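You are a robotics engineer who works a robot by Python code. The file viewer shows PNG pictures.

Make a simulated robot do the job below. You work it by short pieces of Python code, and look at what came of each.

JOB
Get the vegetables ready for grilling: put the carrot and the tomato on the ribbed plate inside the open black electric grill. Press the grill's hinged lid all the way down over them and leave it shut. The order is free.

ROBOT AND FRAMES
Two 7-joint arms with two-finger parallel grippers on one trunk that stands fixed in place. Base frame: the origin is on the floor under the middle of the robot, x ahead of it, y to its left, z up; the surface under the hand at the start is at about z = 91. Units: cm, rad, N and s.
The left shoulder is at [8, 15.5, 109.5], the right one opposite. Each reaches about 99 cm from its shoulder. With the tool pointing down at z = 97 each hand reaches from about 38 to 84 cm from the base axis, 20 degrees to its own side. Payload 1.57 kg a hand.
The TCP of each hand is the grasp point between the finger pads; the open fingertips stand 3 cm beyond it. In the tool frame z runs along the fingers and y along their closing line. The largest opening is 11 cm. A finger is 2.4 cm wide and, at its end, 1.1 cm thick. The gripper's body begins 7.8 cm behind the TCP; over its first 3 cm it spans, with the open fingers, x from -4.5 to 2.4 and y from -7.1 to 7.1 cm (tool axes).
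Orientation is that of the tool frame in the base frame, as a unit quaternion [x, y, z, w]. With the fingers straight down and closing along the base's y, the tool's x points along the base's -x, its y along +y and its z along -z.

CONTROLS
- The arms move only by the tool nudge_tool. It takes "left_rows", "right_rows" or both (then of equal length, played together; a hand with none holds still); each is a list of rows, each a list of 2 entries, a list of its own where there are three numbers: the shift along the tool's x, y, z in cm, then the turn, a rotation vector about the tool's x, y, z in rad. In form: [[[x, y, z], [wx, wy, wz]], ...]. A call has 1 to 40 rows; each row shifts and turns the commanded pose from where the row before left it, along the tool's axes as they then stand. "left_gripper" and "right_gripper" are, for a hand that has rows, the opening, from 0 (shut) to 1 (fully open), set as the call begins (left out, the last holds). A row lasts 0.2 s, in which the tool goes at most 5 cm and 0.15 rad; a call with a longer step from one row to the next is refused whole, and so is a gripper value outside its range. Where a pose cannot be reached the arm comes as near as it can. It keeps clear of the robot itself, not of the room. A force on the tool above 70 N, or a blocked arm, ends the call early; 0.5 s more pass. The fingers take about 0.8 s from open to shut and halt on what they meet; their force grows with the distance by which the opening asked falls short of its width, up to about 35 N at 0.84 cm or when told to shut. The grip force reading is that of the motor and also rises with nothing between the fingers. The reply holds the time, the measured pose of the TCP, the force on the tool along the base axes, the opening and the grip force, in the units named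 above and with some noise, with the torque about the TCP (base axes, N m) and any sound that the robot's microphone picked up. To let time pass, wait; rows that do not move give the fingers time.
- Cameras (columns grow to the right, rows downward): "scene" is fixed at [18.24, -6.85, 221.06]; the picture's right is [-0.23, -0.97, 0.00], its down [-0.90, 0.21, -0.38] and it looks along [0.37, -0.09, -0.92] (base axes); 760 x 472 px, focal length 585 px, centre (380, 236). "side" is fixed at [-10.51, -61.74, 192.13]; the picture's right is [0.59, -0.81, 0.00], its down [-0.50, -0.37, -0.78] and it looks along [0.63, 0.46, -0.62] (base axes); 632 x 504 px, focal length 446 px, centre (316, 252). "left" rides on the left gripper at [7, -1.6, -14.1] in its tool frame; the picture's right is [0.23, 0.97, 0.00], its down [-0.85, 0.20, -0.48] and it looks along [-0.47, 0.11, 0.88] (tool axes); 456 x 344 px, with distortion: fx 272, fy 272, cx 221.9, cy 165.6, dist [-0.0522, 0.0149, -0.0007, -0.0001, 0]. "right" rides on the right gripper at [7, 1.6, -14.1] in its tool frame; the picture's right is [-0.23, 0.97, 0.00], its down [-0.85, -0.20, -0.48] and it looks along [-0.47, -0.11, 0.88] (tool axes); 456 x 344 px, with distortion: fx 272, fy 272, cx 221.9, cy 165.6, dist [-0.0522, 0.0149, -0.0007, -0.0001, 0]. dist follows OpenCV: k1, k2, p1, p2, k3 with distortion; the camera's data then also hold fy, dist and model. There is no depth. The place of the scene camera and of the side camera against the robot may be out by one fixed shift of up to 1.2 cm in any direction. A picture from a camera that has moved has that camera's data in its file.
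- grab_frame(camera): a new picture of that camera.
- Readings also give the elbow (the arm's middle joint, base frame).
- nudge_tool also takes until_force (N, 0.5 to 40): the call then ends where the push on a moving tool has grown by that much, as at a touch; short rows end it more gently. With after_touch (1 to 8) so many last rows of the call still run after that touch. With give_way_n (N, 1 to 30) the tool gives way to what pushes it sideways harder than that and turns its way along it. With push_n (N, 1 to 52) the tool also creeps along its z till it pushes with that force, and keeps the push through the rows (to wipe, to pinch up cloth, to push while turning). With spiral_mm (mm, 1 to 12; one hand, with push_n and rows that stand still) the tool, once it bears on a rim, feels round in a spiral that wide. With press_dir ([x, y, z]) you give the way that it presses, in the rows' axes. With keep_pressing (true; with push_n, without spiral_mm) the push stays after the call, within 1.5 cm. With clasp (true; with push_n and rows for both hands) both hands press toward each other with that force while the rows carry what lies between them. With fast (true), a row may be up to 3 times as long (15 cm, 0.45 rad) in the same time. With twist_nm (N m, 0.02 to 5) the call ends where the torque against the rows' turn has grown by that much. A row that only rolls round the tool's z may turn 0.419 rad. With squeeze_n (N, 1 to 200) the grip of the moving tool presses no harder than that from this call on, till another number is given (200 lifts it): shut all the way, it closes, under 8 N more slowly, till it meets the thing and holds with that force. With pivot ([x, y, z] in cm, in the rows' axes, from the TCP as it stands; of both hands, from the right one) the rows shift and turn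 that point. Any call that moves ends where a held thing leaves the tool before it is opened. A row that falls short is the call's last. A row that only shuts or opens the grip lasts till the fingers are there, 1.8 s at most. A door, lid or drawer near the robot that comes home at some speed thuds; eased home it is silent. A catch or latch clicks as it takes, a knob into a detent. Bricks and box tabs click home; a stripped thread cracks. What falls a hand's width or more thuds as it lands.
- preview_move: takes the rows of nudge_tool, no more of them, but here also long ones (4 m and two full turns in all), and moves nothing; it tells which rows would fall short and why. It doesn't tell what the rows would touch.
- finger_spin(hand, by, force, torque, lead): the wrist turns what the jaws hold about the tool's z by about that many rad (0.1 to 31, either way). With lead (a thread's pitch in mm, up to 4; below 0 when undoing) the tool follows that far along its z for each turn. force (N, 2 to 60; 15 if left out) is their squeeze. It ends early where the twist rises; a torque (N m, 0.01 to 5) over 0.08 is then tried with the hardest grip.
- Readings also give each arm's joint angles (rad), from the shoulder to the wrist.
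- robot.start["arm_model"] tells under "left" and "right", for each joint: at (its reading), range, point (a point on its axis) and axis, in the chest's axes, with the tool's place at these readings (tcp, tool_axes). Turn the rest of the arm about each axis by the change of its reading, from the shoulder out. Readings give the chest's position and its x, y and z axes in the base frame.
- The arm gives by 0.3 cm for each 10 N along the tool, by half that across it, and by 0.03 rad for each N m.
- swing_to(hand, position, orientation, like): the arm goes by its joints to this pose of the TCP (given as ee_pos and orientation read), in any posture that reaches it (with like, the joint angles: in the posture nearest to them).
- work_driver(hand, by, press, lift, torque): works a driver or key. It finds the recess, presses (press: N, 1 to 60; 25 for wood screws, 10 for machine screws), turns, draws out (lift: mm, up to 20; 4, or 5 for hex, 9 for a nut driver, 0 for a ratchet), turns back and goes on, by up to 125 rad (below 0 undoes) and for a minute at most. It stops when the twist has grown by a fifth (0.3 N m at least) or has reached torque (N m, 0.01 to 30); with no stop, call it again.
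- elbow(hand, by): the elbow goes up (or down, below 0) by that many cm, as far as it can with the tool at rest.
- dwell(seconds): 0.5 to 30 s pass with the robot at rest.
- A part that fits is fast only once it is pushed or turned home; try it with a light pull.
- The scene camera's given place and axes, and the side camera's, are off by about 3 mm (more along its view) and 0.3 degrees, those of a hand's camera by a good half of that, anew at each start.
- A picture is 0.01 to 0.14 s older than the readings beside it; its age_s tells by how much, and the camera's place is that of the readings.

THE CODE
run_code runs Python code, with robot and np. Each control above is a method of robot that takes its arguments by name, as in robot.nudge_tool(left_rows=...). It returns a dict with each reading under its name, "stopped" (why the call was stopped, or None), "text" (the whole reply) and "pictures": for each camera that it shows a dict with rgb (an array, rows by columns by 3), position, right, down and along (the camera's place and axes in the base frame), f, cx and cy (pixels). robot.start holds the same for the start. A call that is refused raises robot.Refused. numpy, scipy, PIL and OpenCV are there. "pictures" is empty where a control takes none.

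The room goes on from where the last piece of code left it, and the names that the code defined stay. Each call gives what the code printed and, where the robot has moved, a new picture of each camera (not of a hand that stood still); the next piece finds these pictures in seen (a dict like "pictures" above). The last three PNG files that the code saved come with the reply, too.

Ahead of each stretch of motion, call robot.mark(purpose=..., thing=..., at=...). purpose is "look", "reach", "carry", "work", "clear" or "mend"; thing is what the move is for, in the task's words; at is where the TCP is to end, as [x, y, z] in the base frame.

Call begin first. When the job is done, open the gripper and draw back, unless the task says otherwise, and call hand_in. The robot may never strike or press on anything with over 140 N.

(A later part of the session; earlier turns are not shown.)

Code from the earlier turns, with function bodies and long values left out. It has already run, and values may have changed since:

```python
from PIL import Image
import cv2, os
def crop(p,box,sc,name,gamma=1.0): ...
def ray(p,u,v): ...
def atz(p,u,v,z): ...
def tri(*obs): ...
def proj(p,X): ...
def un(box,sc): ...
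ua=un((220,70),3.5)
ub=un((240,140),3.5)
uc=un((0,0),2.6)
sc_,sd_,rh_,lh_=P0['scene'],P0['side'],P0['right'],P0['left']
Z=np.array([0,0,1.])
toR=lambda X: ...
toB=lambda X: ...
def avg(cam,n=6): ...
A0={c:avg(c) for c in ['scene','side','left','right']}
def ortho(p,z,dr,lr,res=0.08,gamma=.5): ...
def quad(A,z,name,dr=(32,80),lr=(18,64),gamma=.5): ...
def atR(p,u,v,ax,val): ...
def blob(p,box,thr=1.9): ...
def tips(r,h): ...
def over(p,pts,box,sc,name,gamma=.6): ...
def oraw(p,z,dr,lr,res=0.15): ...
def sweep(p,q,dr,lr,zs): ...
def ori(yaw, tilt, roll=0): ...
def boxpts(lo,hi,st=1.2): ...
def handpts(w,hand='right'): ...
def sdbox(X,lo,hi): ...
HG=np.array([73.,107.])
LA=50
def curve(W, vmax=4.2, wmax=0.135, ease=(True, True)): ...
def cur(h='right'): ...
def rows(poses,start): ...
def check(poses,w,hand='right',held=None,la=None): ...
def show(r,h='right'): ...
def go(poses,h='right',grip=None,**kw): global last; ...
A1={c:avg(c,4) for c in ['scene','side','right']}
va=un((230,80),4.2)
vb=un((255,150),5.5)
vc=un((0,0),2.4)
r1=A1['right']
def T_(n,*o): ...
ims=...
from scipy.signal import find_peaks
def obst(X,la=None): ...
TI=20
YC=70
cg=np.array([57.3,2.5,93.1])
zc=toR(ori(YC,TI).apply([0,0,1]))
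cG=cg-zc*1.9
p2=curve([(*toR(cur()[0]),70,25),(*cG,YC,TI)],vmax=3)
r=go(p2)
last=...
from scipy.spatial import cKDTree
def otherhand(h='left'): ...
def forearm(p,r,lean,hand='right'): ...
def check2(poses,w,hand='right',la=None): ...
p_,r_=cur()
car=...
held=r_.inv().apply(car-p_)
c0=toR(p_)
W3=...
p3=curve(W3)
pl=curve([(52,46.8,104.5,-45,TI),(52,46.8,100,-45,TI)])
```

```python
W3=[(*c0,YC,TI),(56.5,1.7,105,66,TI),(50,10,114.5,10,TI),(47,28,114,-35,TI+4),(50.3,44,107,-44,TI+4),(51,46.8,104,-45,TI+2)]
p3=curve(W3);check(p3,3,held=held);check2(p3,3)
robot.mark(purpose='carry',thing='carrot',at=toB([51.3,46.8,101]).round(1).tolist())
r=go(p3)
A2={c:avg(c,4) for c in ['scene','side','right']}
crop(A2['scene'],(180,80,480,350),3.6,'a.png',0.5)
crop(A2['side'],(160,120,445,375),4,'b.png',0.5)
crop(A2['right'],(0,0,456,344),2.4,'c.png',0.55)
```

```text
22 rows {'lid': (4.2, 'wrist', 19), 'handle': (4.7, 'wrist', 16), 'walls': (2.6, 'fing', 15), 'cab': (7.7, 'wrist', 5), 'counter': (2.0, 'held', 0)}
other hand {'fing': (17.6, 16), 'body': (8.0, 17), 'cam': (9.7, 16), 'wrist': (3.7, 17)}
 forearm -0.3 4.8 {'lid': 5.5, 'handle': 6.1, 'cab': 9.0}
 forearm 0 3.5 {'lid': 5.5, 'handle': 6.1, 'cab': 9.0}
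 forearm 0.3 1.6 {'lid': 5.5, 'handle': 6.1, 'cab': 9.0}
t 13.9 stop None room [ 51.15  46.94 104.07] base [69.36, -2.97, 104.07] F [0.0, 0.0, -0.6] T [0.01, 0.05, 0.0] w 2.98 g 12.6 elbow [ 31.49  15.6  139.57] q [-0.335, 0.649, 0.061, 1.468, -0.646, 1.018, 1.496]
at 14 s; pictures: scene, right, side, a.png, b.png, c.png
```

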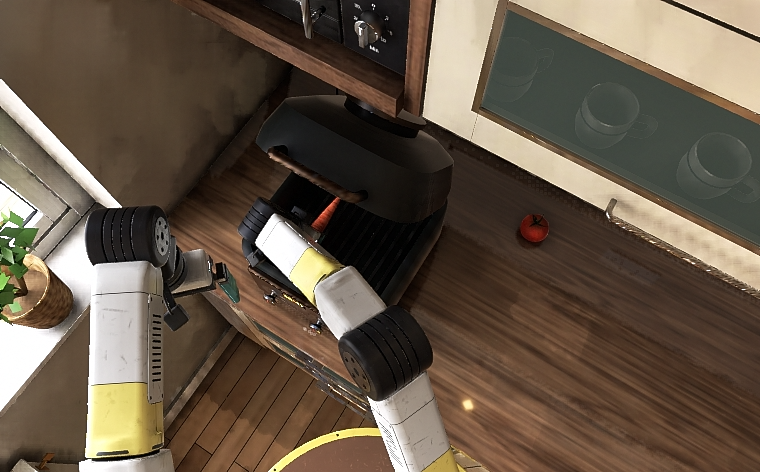

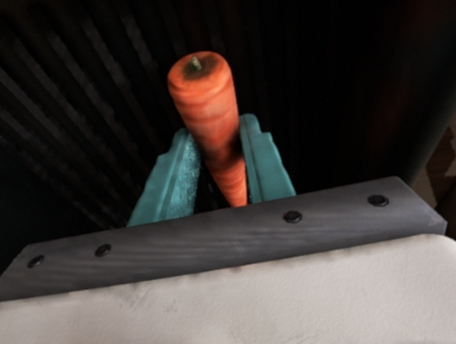

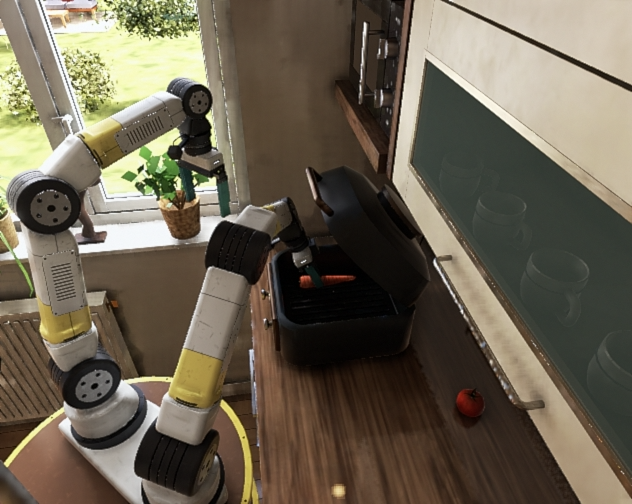

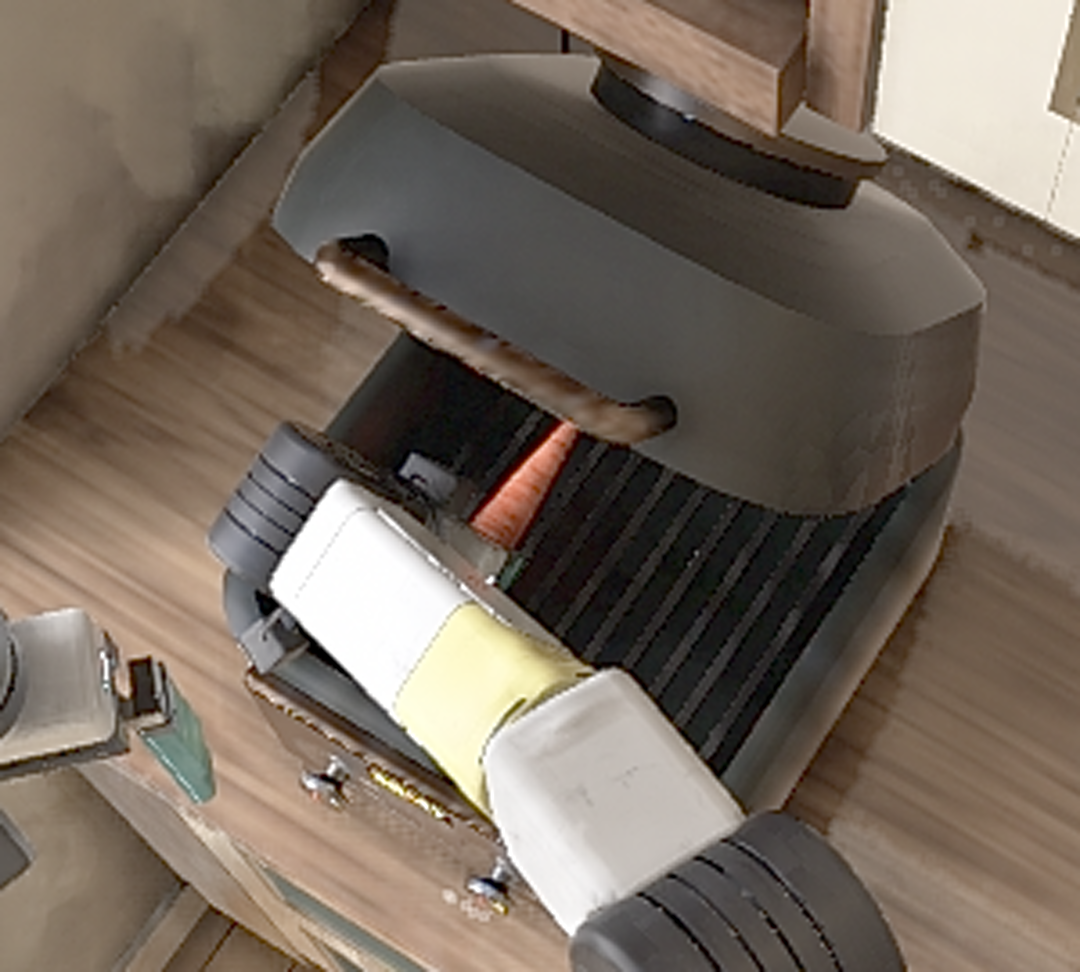

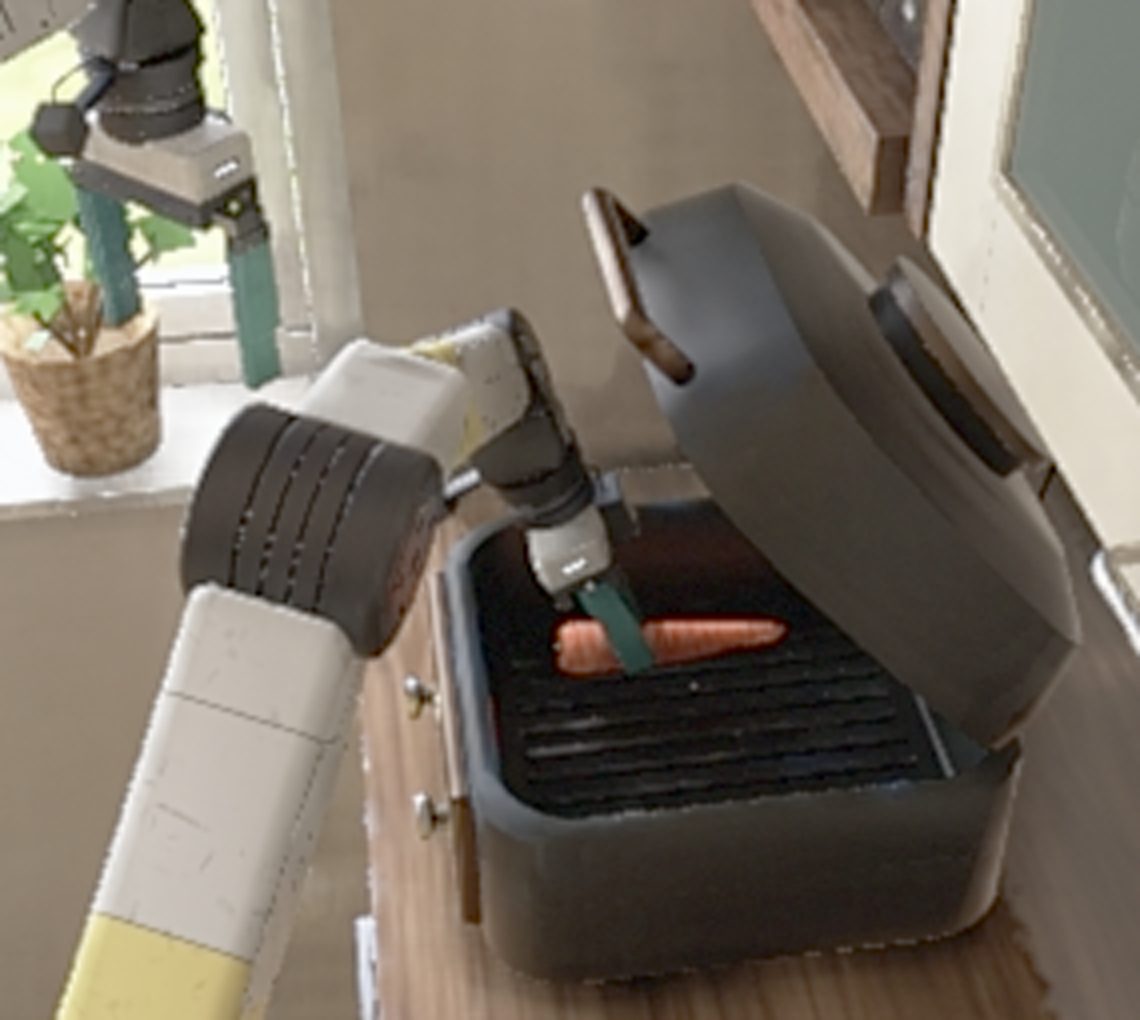

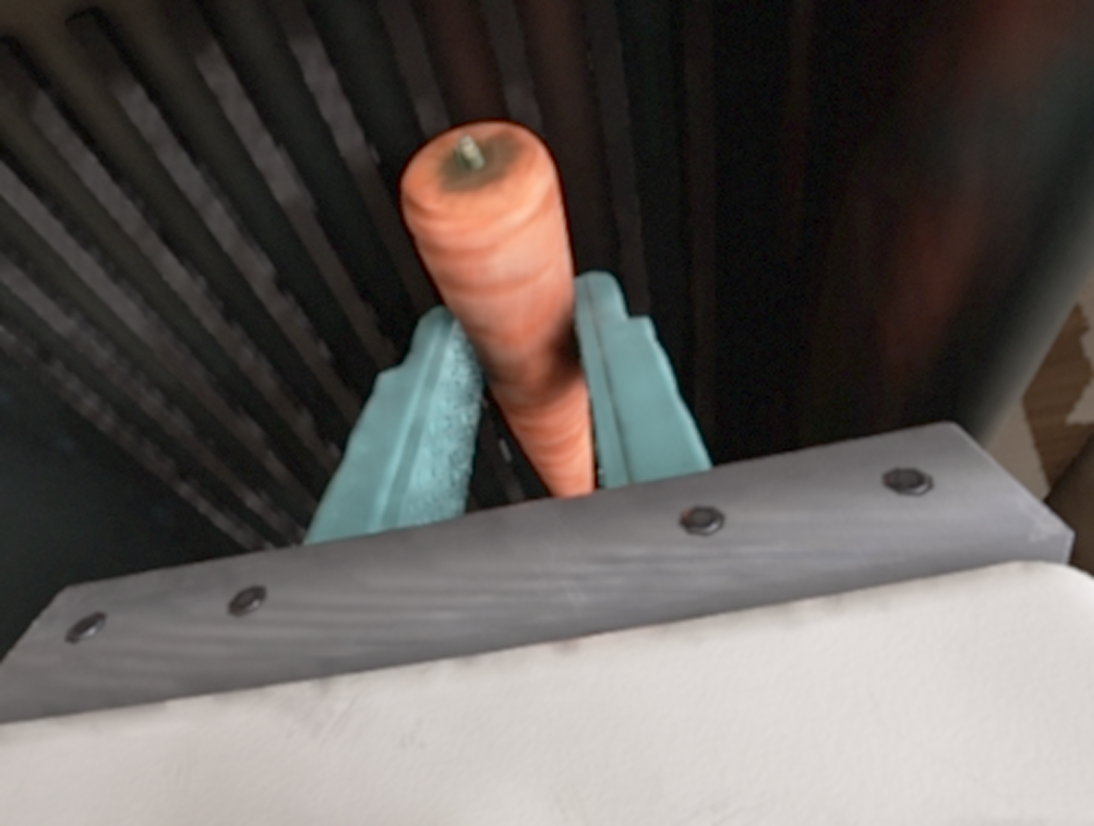

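```python
for z in (96,97,98,99):
    pr=oraw(A2['right'],z,(44,48),(26,56),res=.05).mean(0);pr=cv2.GaussianBlur(pr[None],(0,0),4)[0];pk,_=find_peaks(pr,distance=30,prominence=.3)
    print(z,(56-pk*.05)[::-1])
Image.fromarray(ortho(A2['right'],97.5,(38,74),(24,58),res=.04,gamma=.4)).save('a.png')
```

```text
96 [32.5  35.05 37.65 40.3  42.85 45.45 48.05 50.8 ]
97 [33.35 35.8  38.25 40.75 43.2  45.6  48.1  50.7 ]
98 [32.05 34.2  36.5  38.85 41.2  43.5  45.8  49.35 52.8 ]
99 [32.9  35.05 37.25 39.45 41.65 43.8  45.3  48.1  50.5  52.55]
at 14 s; pictures: a.png
```

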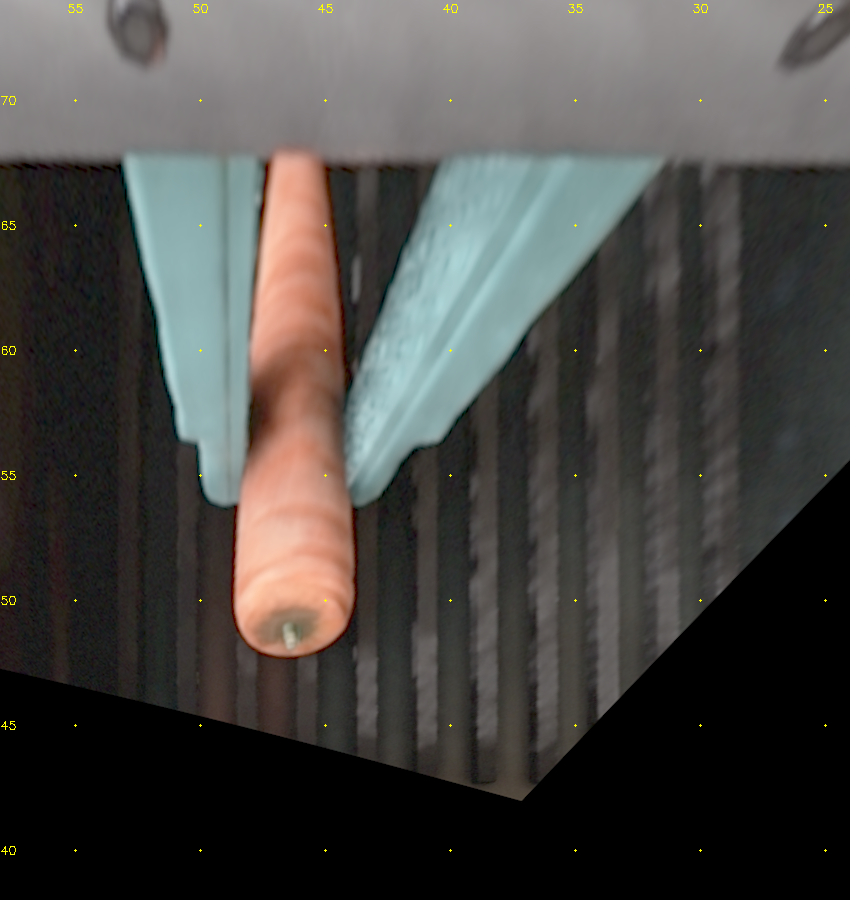

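```python
c=toR(cur()[0])
pl=curve([(*c,-45,22),(51.3,46.9,101.6,-45,20)],vmax=1.2,ease=(False,False))+curve([(51.3,46.9,101.6,-45,20),(51.3,46.9,100.2,-45,20)],vmax=.25,ease=(False,False))
check(pl,3)
r=go(pl,until_force=2.5);print(r['text'])
```

```text
9 rows {'lid': (4.5, 'wrist', 0), 'handle': (6.5, 'wrist', 0), 'walls': (1.2, 'body', 8), 'cab': (19.3, 'wrist', 0), 'counter': (5.8, 'fing', 8)}
t 15.9 stop stopped in row 6 (right hand): the force on the tool changed by as much as was asked; the commanded pose now lies on the row's line, as far along as the tool got room [ 51.34  46.82 101.43] base [69.41, -3.2, 101.43] F [0.0, 0.6, -0.2] T [-0.03, -0.06, 0.03] w 2.98 g 12.2 elbow [ 32.43  16.29 138.56] q [-0.309, 0.682, 0.066, 1.478, -0.627, 0.977, 1.477]
time: 15.9
left_ee_pos: [49.44, 15.63, 134.09]
left_orientation: [0.001, 1.0, 0.001, -0.001]
left_ft_force: [-0.8, 0.5, 0.6]
left_ft_torque: [-0.04, 0.0, 0.0]
left_gripper_width: 11.01
left_grasp_force: 0.0
left_joint angles: [-0.175, 0.11, 0.016, 1.286, -0.162, 1.772, 0.161]
left_elbow: [16.31, 20.26, 147.76]
right_ee_pos: [69.41, -3.2, 101.43]
right_orientation: [0.376, 0.91, -0.067, 0.161]
right_ft_force: [0.0, 0.6, -0.2]
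right_ft_torque: [-0.03, -0.06, 0.03]
right_gripper_width: 2.98
right_grasp_force: 12.2
right_joint angles: [-0.309, 0.682, 0.066, 1.478, -0.627, 0.977, 1.477]
right_elbow: [34.45, -11.41, 138.56]
right joints allow a turn about the tool's z of: [2.094, -4.712]
chest position: [8.46, -0.0, 109.59]
chest axes: [[1.0, 0.0, -0.0032], [0.0, 1.0, -0.0004], [0.0032, 0.0004, 1.0]]
stopped in row 6 (right hand): the force on the tool changed by as much as was asked; the commanded pose now lies on the row's line, as far along as the tool got
at 16 s; pictures: scene, right, side
```

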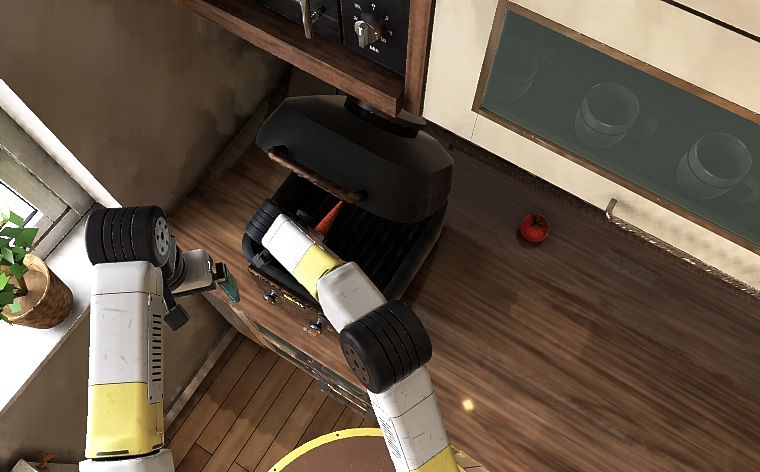

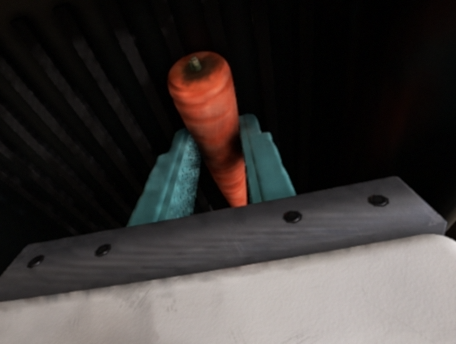

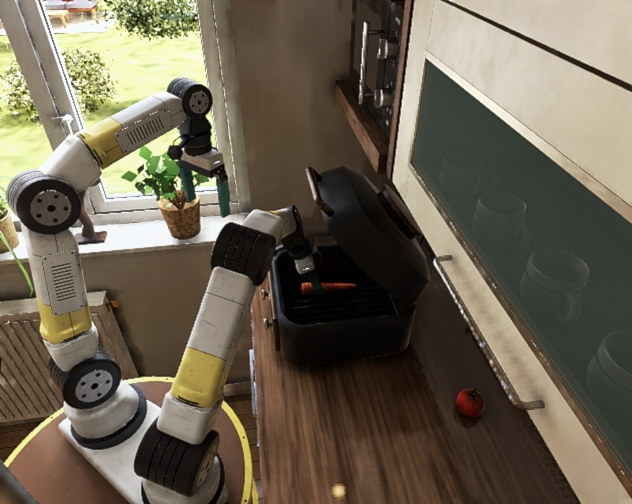

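```python
c=toR(cur()[0])
tm=np.array([83.5,5.5,94.1]);zt=toR(ori(-45,TI).apply([0,0,1]));tG=tm-zt*1.0;tP=tG-zt*8.5
W4=[(*c,-45,20),(49.8,46.8,107,-45,23),(47.5,36,113.5,-45,25),(48,22,114,-45,25),(56,7,112,-45,22),(*(tP-zt*5),-45,TI),(*tP,-45,TI)]
p4=curve(W4);check(p4,9.2);check2(p4,9.2)
print(robot.preview_move(right_rows=rows(p4+curve([(*tP,-45,TI),(*tG,-45,TI)]),cur()))['text'])
P=handpts(9.2);allp=np.vstack(list(P.values()))
mm={k:min(obst(toR(r_.apply(allp)+p))[k] for p,r_ in p4) for k in('lid','handle','walls','cab')}
assert mm['lid']>3 and mm['handle']>3 and mm['walls']>1 and mm['cab']>3,mm
robot.mark(purpose='clear',thing='carrot',at=toB(c).round(1).tolist())
last=robot.nudge_tool(right_rows=[[[0,0,0],[0,0,0]]],right_gripper=0.83);show(last)
robot.mark(purpose='reach',thing='tomato',at=toB(tG).round(1).tolist())
r=go(p4)
A3={c:avg(c,4) for c in ['scene','side','right']}
crop(A3['scene'],(230,80,480,350),3.6,'a.png',0.5)
over(A3['right'],[toB(tm)],(0,0,456,344),2.4,'c.png',0.8)
```

```text
20 rows {'lid': (4.0, 'body', 9), 'handle': (4.9, 'wrist', 5), 'walls': (1.5, 'fing', 0), 'cab': (4.9, 'wrist', 14), 'counter': (8.5, 'fing', 0)}
other hand {'fing': (15.9, 5), 'body': (6.6, 4), 'cam': (7.2, 4), 'wrist': (2.1, 3)}
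 forearm -0.3 3.1 {'lid': 5.6, 'handle': 6.3, 'cab': 4.8}
 forearm 0 2.4 {'lid': 5.6, 'handle': 6.3, 'cab': 4.8}
 forearm 0.3 1.0 {'lid': 5.6, 'handle': 6.3, 'cab': 5.2}
every row is in reach
t 17.2 stop None room [ 51.31  47.   101.43] base [69.52, -3.05, 101.43] F [0.1, 0.7, 0.3] T [-0.01, 0.01, 0.03] w 9.17 g 0.0 elbow [ 32.22  16.02 138.37] q [-0.311, 0.686, 0.066, 1.473, -0.625, 0.983, 1.475]
t 22.4 stop None room [ 80.31   5.35 102.9 ] base [60.57, -53.01, 102.9] F [-0.1, -0.1, -0.3] T [-0.01, 0.0, -0.01] w 9.17 g 0.2 elbow [ 40.11   0.03 140.65] q [0.302, 0.496, -0.354, 1.557, -0.044, 0.67, 0.209]
at 22 s; pictures: scene, right, side, a.png, c.png
```

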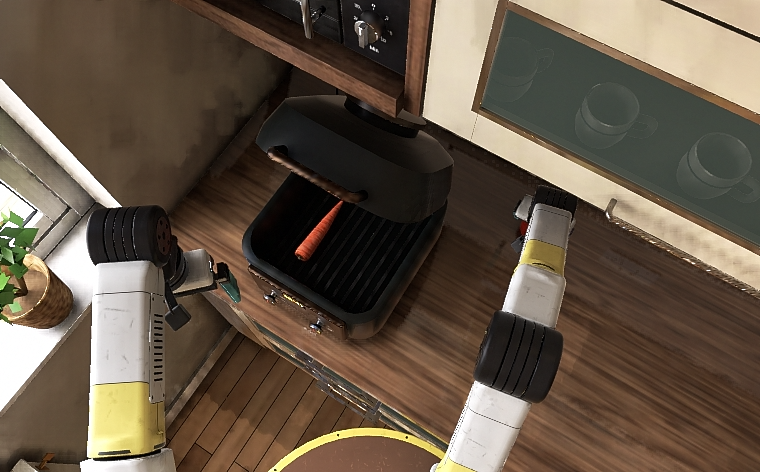

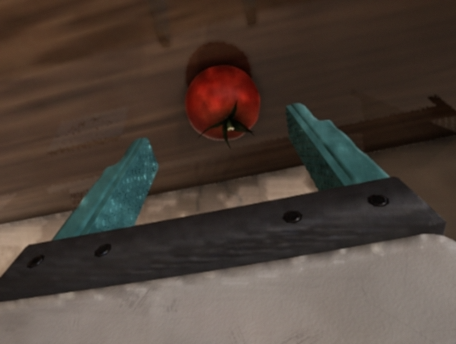

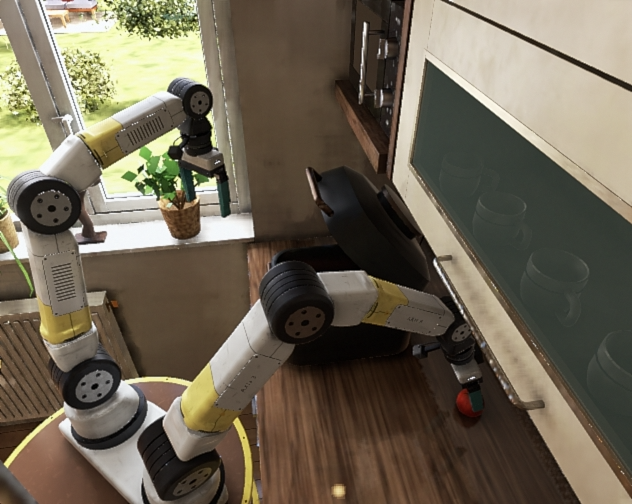

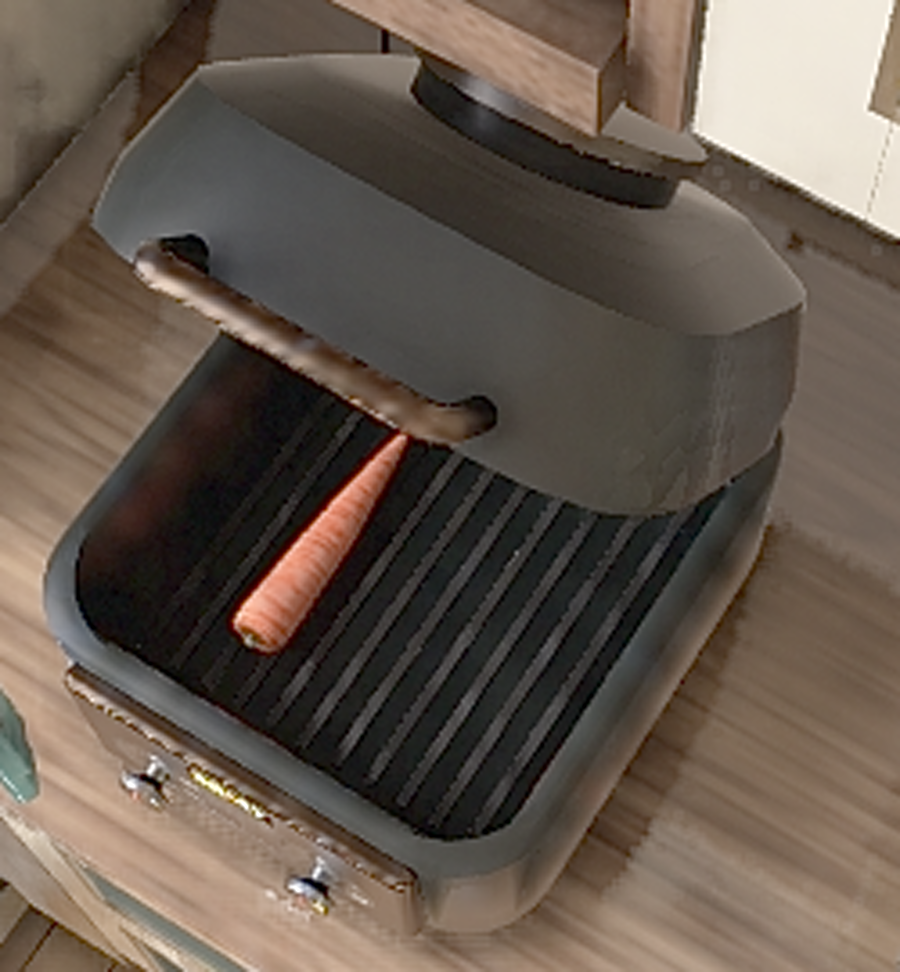

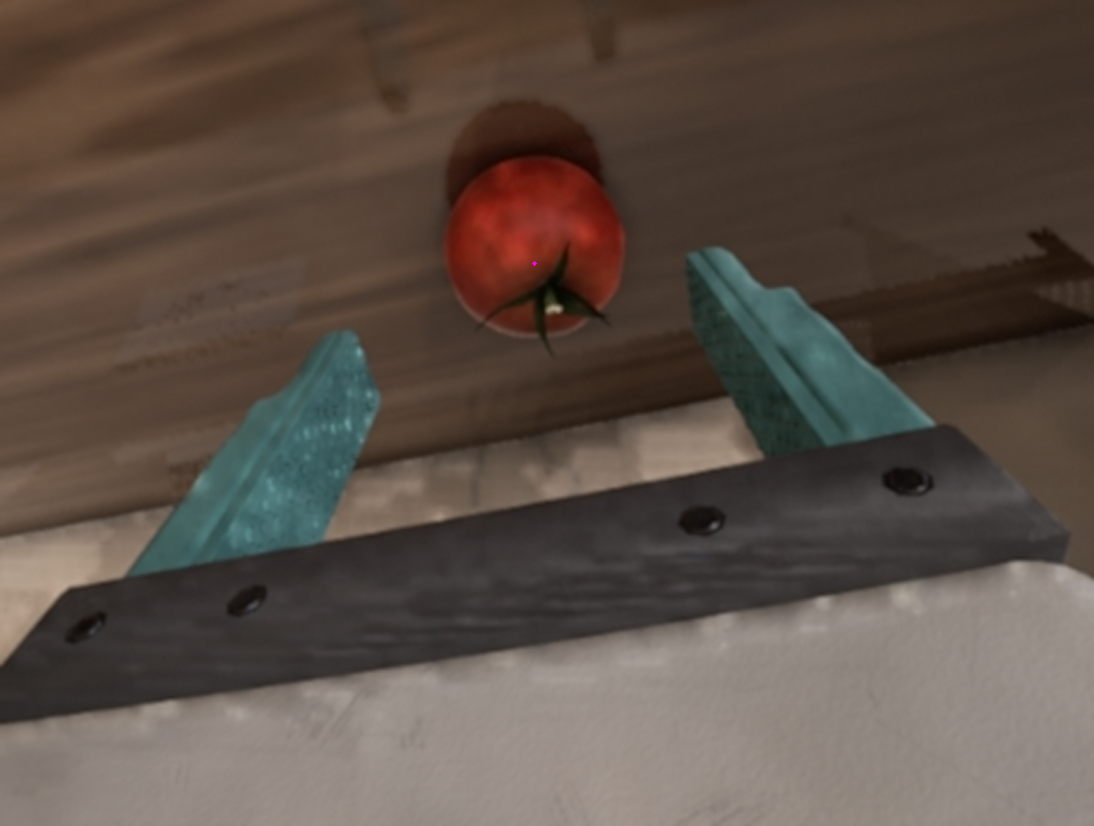

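```python
r3=A3['right']
x1=T_('tomato',(r3,*vc(535,246)),(sc_,509+206/8-.5,203+201/8-.5),(sd_,445+203/8-.5,378+199/8-.5),(rh_,43+196/8-.5,139+203/8-.5))
x2=T_('tomato hh',(r3,*vc(535,246)),(rh_,43+196/8-.5,139+203/8-.5))
tm=atR(r3,*vc(535,246),2,(x1[2]+x2[2])/2);tm[0]=(tm[0]+x1[0])/2;print(tm)
assert np.linalg.norm(tm-[83.3,5.5,94])<1
tG=tm-zt*(95.0-tm[2])/-zt[2];print(tG)
p5=curve([(*toR(cur()[0]),-45,TI),(*tG,-45,TI)],vmax=3);check(p5,9.2)
r=go(p5)
if r['stopped'] is None and abs(r['right_ft_force'][2])<4:
    last=robot.nudge_tool(right_rows=[[[0,0,0],[0,0,0]]],right_gripper=0,squeeze_n=10);show(last)
```

```text
tomato [83.39  5.57 93.89] [0.41 0.12 0.41 0.25]
tomato hh [81.51  5.89 96.09] [0.15 0.15]
[82.76  5.77 94.99]
Traceback (most recent call last):
  File "code15", line 6, in <module>
    assert np.linalg.norm(tm-[83.3,5.5,94])<1
           ^^^^^^^^^^^^^^^^^^^^^^^^^^^^^^^^^^
AssertionError
at 22 s; pictures: none, as the robot has not moved
```

```python
h_=atR(r3,*vc(535,246),2,94.0);print(h_)
tm=(h_*.6+x1*.4);tG=tm-zt*(95.0-tm[2])/-zt[2];print(tm,tG)
p5=curve([(*toR(cur()[0]),-45,TI),(*tG,-45,TI)],vmax=3);check(p5,9.2)
r=go(p5)
if r['stopped'] is None and abs(r['right_ft_force'][2])<4:
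    last=robot.nudge_tool(right_rows=[[[0,0,0],[0,0,0]]],right_gripper=0,squeeze_n=10);show(last)
```

```text
[82.83  5.7  94.  ]
[83.06  5.65 93.95] [82.68  5.65 95.  ]
5 rows {'lid': (11.1, 'body', 3), 'handle': (27.2, 'wrist', 0), 'walls': (11.2, 'body', 4), 'cab': (12.4, 'wrist', 0), 'counter': (0.6, 'fing', 4)}
t 23.7 stop None room [82.66  5.81 95.02] base [62.56, -54.34, 95.02] F [-0.5, 0.2, -0.1] T [-0.01, -0.01, -0.02] w 9.17 g 0.2 elbow [ 44.48   1.53 136.21] q [0.363, 0.653, -0.319, 1.513, 0.0, 0.567, 0.192]
t 26.4 stop None room [82.67  5.76 95.06] base [62.53, -54.39, 95.06] F [-0.9, 1.0, 1.7] T [0.03, -0.01, 0.0] w 6.26 g 7.1 elbow [ 44.76   1.3  136.38] q [0.368, 0.653, -0.314, 1.508, 0.003, 0.576, 0.185]
at 26 s; pictures: scene, right, side
```

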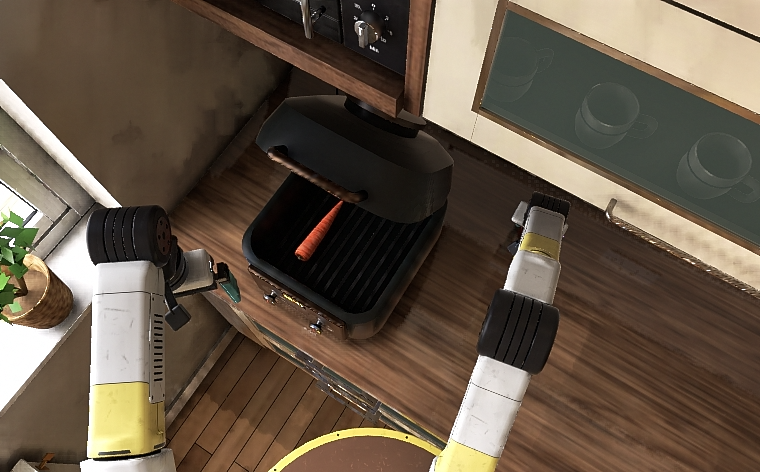

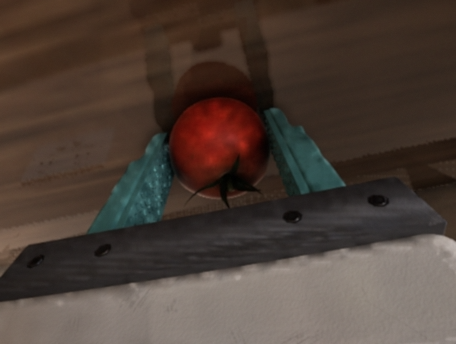

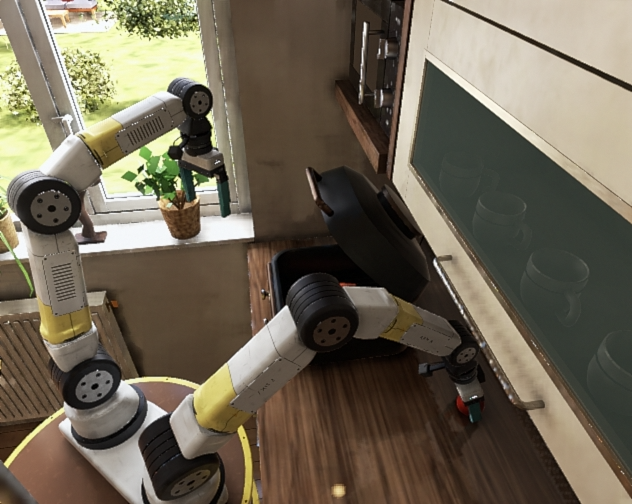

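```python
c=toR(cur()[0])
u=np.random.RandomState(1).randn(200,3);u/=np.linalg.norm(u,axis=1)[:,None];heldT=u*3.2+[0,0,1]
W6=[(*c,-45,20),(79,5.8,103,-45,20),(56,7,112,-45,22),(48,21,115,-45,25),(48.5,33,113.5,-45,25),(51.5,37.3,106,-45,22),(52,37.3,102.6,-45,20)]
p6=curve(W6);check(p6,6.3,held=heldT);check2(p6,6.3)
allp=np.vstack(list(handpts(6.3).values())+[heldT])
mm={k:min(obst(toR(r_.apply(allp)+p))[k] for p,r_ in p6) for k in('lid','handle','walls','cab')}
assert mm['lid']>3 and mm['handle']>3 and mm['walls']>2 and mm['cab']>3,mm
robot.mark(purpose='carry',thing='tomato',at=toB([52,37.3,101.3]).round(1).tolist())
r=go(p6)
if r['stopped'] is None and r['right_gripper_width']>5.8:
    c=toR(cur()[0])
    r=go(curve([(*c,-45,20),(52,37.3,100.4,-45,20)],vmax=.28,ease=(False,False)),until_force=2.5)
```

```text
19 rows {'lid': (3.0, 'wrist', 16), 'handle': (3.9, 'wrist', 14), 'walls': (3.0, 'fing', 14), 'cab': (7.0, 'wrist', 5), 'counter': (1.2, 'held', 0)}
other hand {'fing': (17.6, 13), 'body': (9.3, 14), 'cam': (9.1, 14), 'wrist': (5.5, 15)}
 forearm -0.3 6.8 {'lid': 4.3, 'handle': 5.3, 'cab': 7.1}
 forearm 0 6.7 {'lid': 4.3, 'handle': 5.3, 'cab': 7.2}
 forearm 0.3 6.2 {'lid': 4.3, 'handle': 5.3, 'cab': 7.7}
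Traceback (most recent call last):
  File "code17", line 8, in <module>
    assert mm['lid']>3 and mm['handle']>3 and mm['walls']>2 and mm['cab']>3,mm
           ^^^^^^^^^^^^^^^^^^^^^^^^^^^^^^^^^^^^^^^^^^^^^^^^^^^^^^^^^^^^^^^^
AssertionError: {'lid': np.float64(2.9894619123307744), 'handle': np.float64(3.938513013764839), 'walls': np.float64(2.962312293429582), 'cab': np.float64(6.9567365653529345)}
at 26 s; pictures: none, as the robot has not moved
```

```python
W6=[(*c,-45,20),(79,5.8,103,-45,20),(56,7,112,-45,22),(48,21,115,-45,26),(48,34,113.5,-45,27),(50.8,37.3,106,-45,24),(51.6,37.3,102.6,-45,20)]
p6=curve(W6);check(p6,6.3,held=heldT);check2(p6,6.3)
mm={k:min(obst(toR(r_.apply(allp)+p))[k] for p,r_ in p6) for k in('lid','handle','walls','cab')}
assert mm['lid']>3 and mm['handle']>3 and mm['walls']>2 and mm['cab']>3,mm
robot.mark(purpose='carry',thing='tomato',at=toB([51.7,37.3,101.3]).round(1).tolist())
r=go(p6)
if r['stopped'] is None and r['right_gripper_width']>5.8:
    c=toR(cur()[0])
    r=go(curve([(*c,-45,20),(51.7,37.3,100.4,-45,20)],vmax=.28,ease=(False,False)),until_force=2.5)
```

```text
19 rows {'lid': (4.0, 'body', 10), 'handle': (5.2, 'wrist', 14), 'walls': (3.4, 'fing', 14), 'cab': (6.9, 'wrist', 5), 'counter': (1.2, 'held', 0)}
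other hand {'fing': (16.9, 14), 'body': (8.2, 14), 'cam': (8.8, 14), 'wrist': (4.1, 15)}
 forearm -0.3 5.4 {'lid': 4.9, 'handle': 6.6, 'cab': 7.1}
 forearm 0 5.4 {'lid': 5.4, 'handle': 6.6, 'cab': 7.2}
 forearm 0.3 5.0 {'lid': 5.4, 'handle': 6.6, 'cab': 7.7}
t 31.3 stop None room [ 51.54  37.3  102.33] base [62.82, -10.07, 102.33] F [0.1, 0.0, -1.9] T [0.02, 0.02, 0.01] w 6.11 g 6.8 elbow [ 30.4    9.92 143.22] q [-0.307, 0.475, -0.04, 1.794, -0.62, 0.834, 1.457]
t 32.9 stop stopped in row 5 (right hand): the force on the tool changed by as much as was asked; the commanded pose now lies on the row's line, as far along as the tool got room [ 51.74  37.26 101.35] base [62.93, -10.24, 101.35] F [-0.2, 0.5, -0.8] T [-0.01, 0.01, 0.01] w 6.11 g 7.5 elbow [ 30.79   9.79 143.1 ] q [-0.3, 0.483, -0.042, 1.806, -0.623, 0.803, 1.456]
at 33 s; pictures: scene, right, side
```

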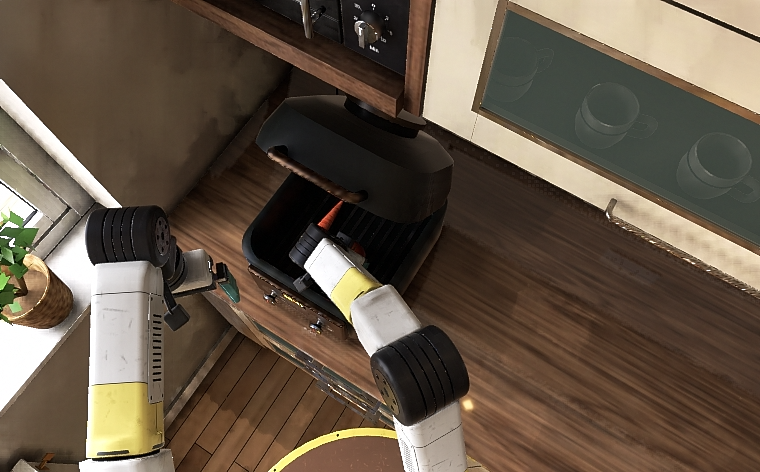

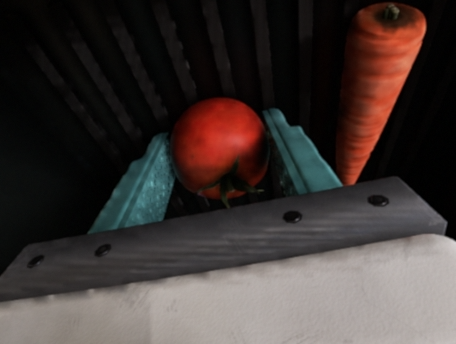

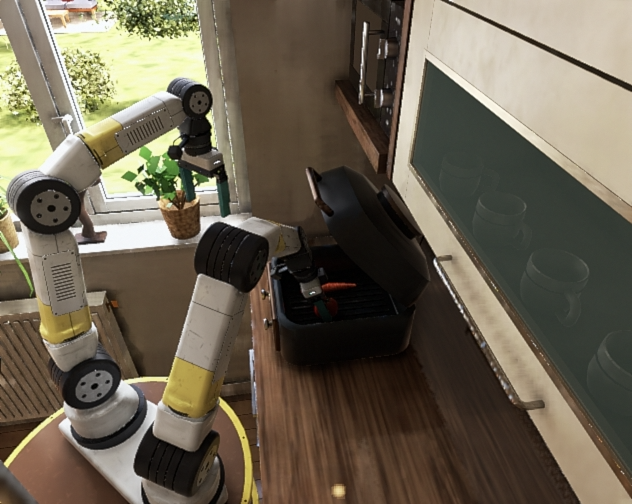

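```python
c=toR(cur()[0])
W7=[(*c,-45,20),(49.8,37.3,107,-45,23),(47.5,34,114,-45,26),(46.5,22,115,-45,25),(47,8,115,-45,22)]
p7=curve(W7);check(p7,9);check2(p7,9)
HG=np.array([74.5,107.]);LA=48.3
hb=np.array([49.9,40.8,138.5]);T0=45;T1=62
zl=toR(ori(-45,T0,-90).apply([0,0,1]));print(zl,toR(ori(-45,T0,-90).apply([1,0,0])))
print((cur('left')[1].inv()*ori(-45,0,-45)).magnitude())
lG=hb-zl*1.0;lP=hb-zl*7.5
cl=toR(cur('left')[0])
W8=[(*cl,-45,0,-45),(*(lP-zl*4+[-4,1,-2]),-45,T0-10,-80),(*lP,-45,T0,-90)]
p8=curve(W8);check(p8,8,'left')
def arc(a0,a1,n,t0,t1,hg=None,hb_=None):
    hg=HG if hg is None else hg;h0=hb if hb_ is None else hb_
    v=h0[[0,2]]-hg;rad=np.linalg.norm(v);th=np.arctan2(v[1],-v[0]);out=[]
    for s in (np.linspace(0,1,n+1)[1:] if np.isscalar(n) else n):
        a=th-np.radians(a0+(a1-a0)*s);r_=ori(-45,t0+(t1-t0)*s,-90)
        out.append((toB([hg[0]-rad*np.cos(a),h0[1],hg[1]+rad*np.sin(a)])-r_.apply([0,0,1.0]),r_))
    return out
print(robot.preview_move(right_rows=rows(p7,cur()))['text'])
for T1 in (62,72,82):
    pa=arc(0,52,12,T0,T1)
    print(T1,robot.preview_move(left_rows=rows([cur('left')]*len(p7)+p8+[(toB(lG),ori(-45,T0,-90))]+pa,cur('left')),right_rows=rows(p7+[p7[-1]]*(len(p8)+13),cur()))['text'])
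```

```text
12 rows {'lid': (4.2, 'wrist', 1), 'handle': (5.1, 'wrist', 3), 'walls': (3.2, 'fing', 3), 'cab': (17.5, 'wrist', 11), 'counter': (8.3, 'fing', 0)}
other hand {'fing': (15.5, 4), 'body': (7.4, 3), 'cam': (8.2, 3), 'wrist': (3.6, 3)}
 forearm -0.3 4.9 {'lid': 5.3, 'handle': 6.5, 'cab': 18.9}
 forearm 0 4.9 {'lid': 5.5, 'handle': 6.5, 'cab': 18.9}
 forearm 0.3 4.9 {'lid': 5.5, 'handle': 6.5, 'cab': 18.9}
[ 0.71  0.   -0.71] [-0. -1. -0.]
0.0034640981510423744
11 rows {'lid': (9.2, 'fing', 10), 'handle': (4.8, 'fing', 10), 'walls': (25.9, 'fing', 0), 'cab': (10.6, 'fing', 10), 'counter': (40.6, 'fing', 0)}
every row is in reach
62 every row is in reach
72 every row is in reach
82 left hand would fall short: row 36 (row 36: joint 4 at its end (1 is at the shoulder); short by 3.1 cm and 0.052 rad; no clear posture reaches the last pose from here; it does with the tool turned by [-0.157, -0.105, -0.175] rad about the base axes)
at 33 s; pictures: scene, side
```

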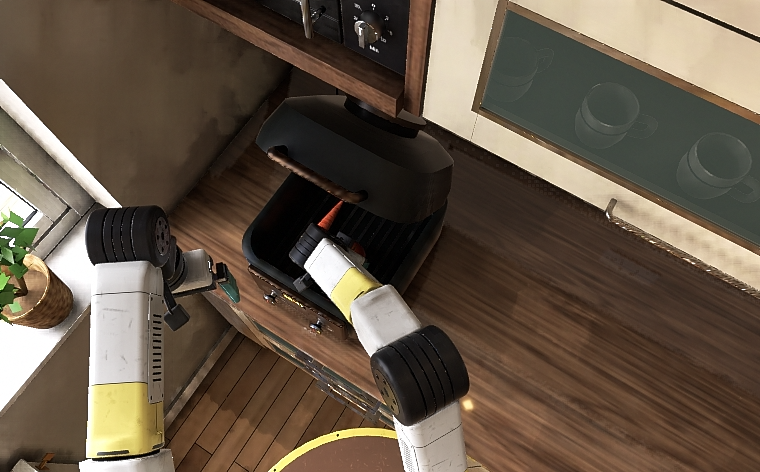

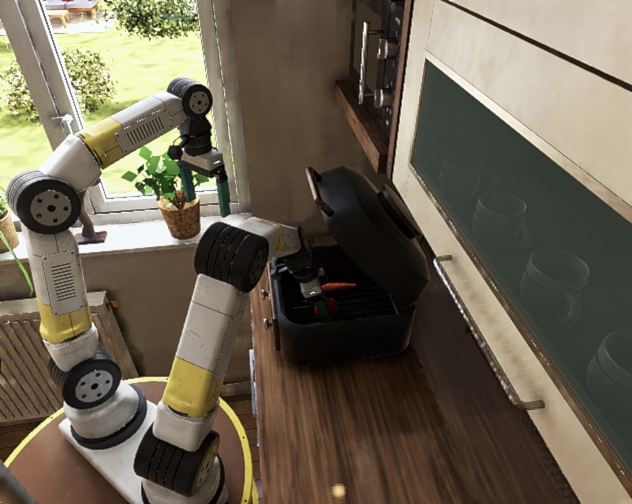

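```python
robot.mark(purpose='clear',thing='tomato',at=p7[-1][0].round(1).tolist())
last=robot.nudge_tool(right_rows=[[[0,0,0],[0,0,0]]],right_gripper=0.85);show(last)
r=go(p7)
assert r['stopped'] is None
robot.mark(purpose='reach',thing="grill's hinged lid",at=toB(lG).round(1).tolist())
r=go(p8,'left',grip=0.5)
A4={c:avg(c,4) for c in ['scene','side','left']}
crop(A4['scene'],(200,80,480,350),3.6,'a.png',0.5)
crop(A4['side'],(200,100,445,375),4,'b.png',0.5)
over(A4['left'],[toB(hb+[0,dl,0]) for dl in(-8,-4,0,4,8)],(0,0,456,344),2.4,'c.png',0.6)
```

```text
t 33.6 stop None room [ 51.69  37.36 101.46] base [62.97, -10.13, 101.46] F [-0.2, -0.4, 0.2] T [-0.01, 0.0, -0.02] w 9.29 g 0.1 elbow [ 30.79   9.79 143.1 ] q [-0.302, 0.483, -0.042, 1.803, -0.621, 0.806, 1.454]
t 36.5 stop None room [ 46.85   7.98 114.93] base [38.77, -27.49, 114.93] F [-0.2, 0.4, -0.7] T [-0.04, 0.01, 0.01] w 9.29 g 0.0 elbow [ 16.6  -18.53 146.61] q [-0.265, -0.356, -0.229, 2.304, -0.623, 0.998, 1.105]
t 39.8 stop None room [ 44.49  40.88 143.76] base [60.37, -2.55, 143.76] F [0.0, -0.5, 0.3] T [0.01, -0.01, -0.02] w 5.56 g 0.0 elbow [ -1.45  25.24 147.69] q [-0.286, 0.138, 0.061, 1.204, 0.206, 1.148, 1.063]
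at 40 s; pictures: scene, right, left, side, a.png, b.png, c.png
```

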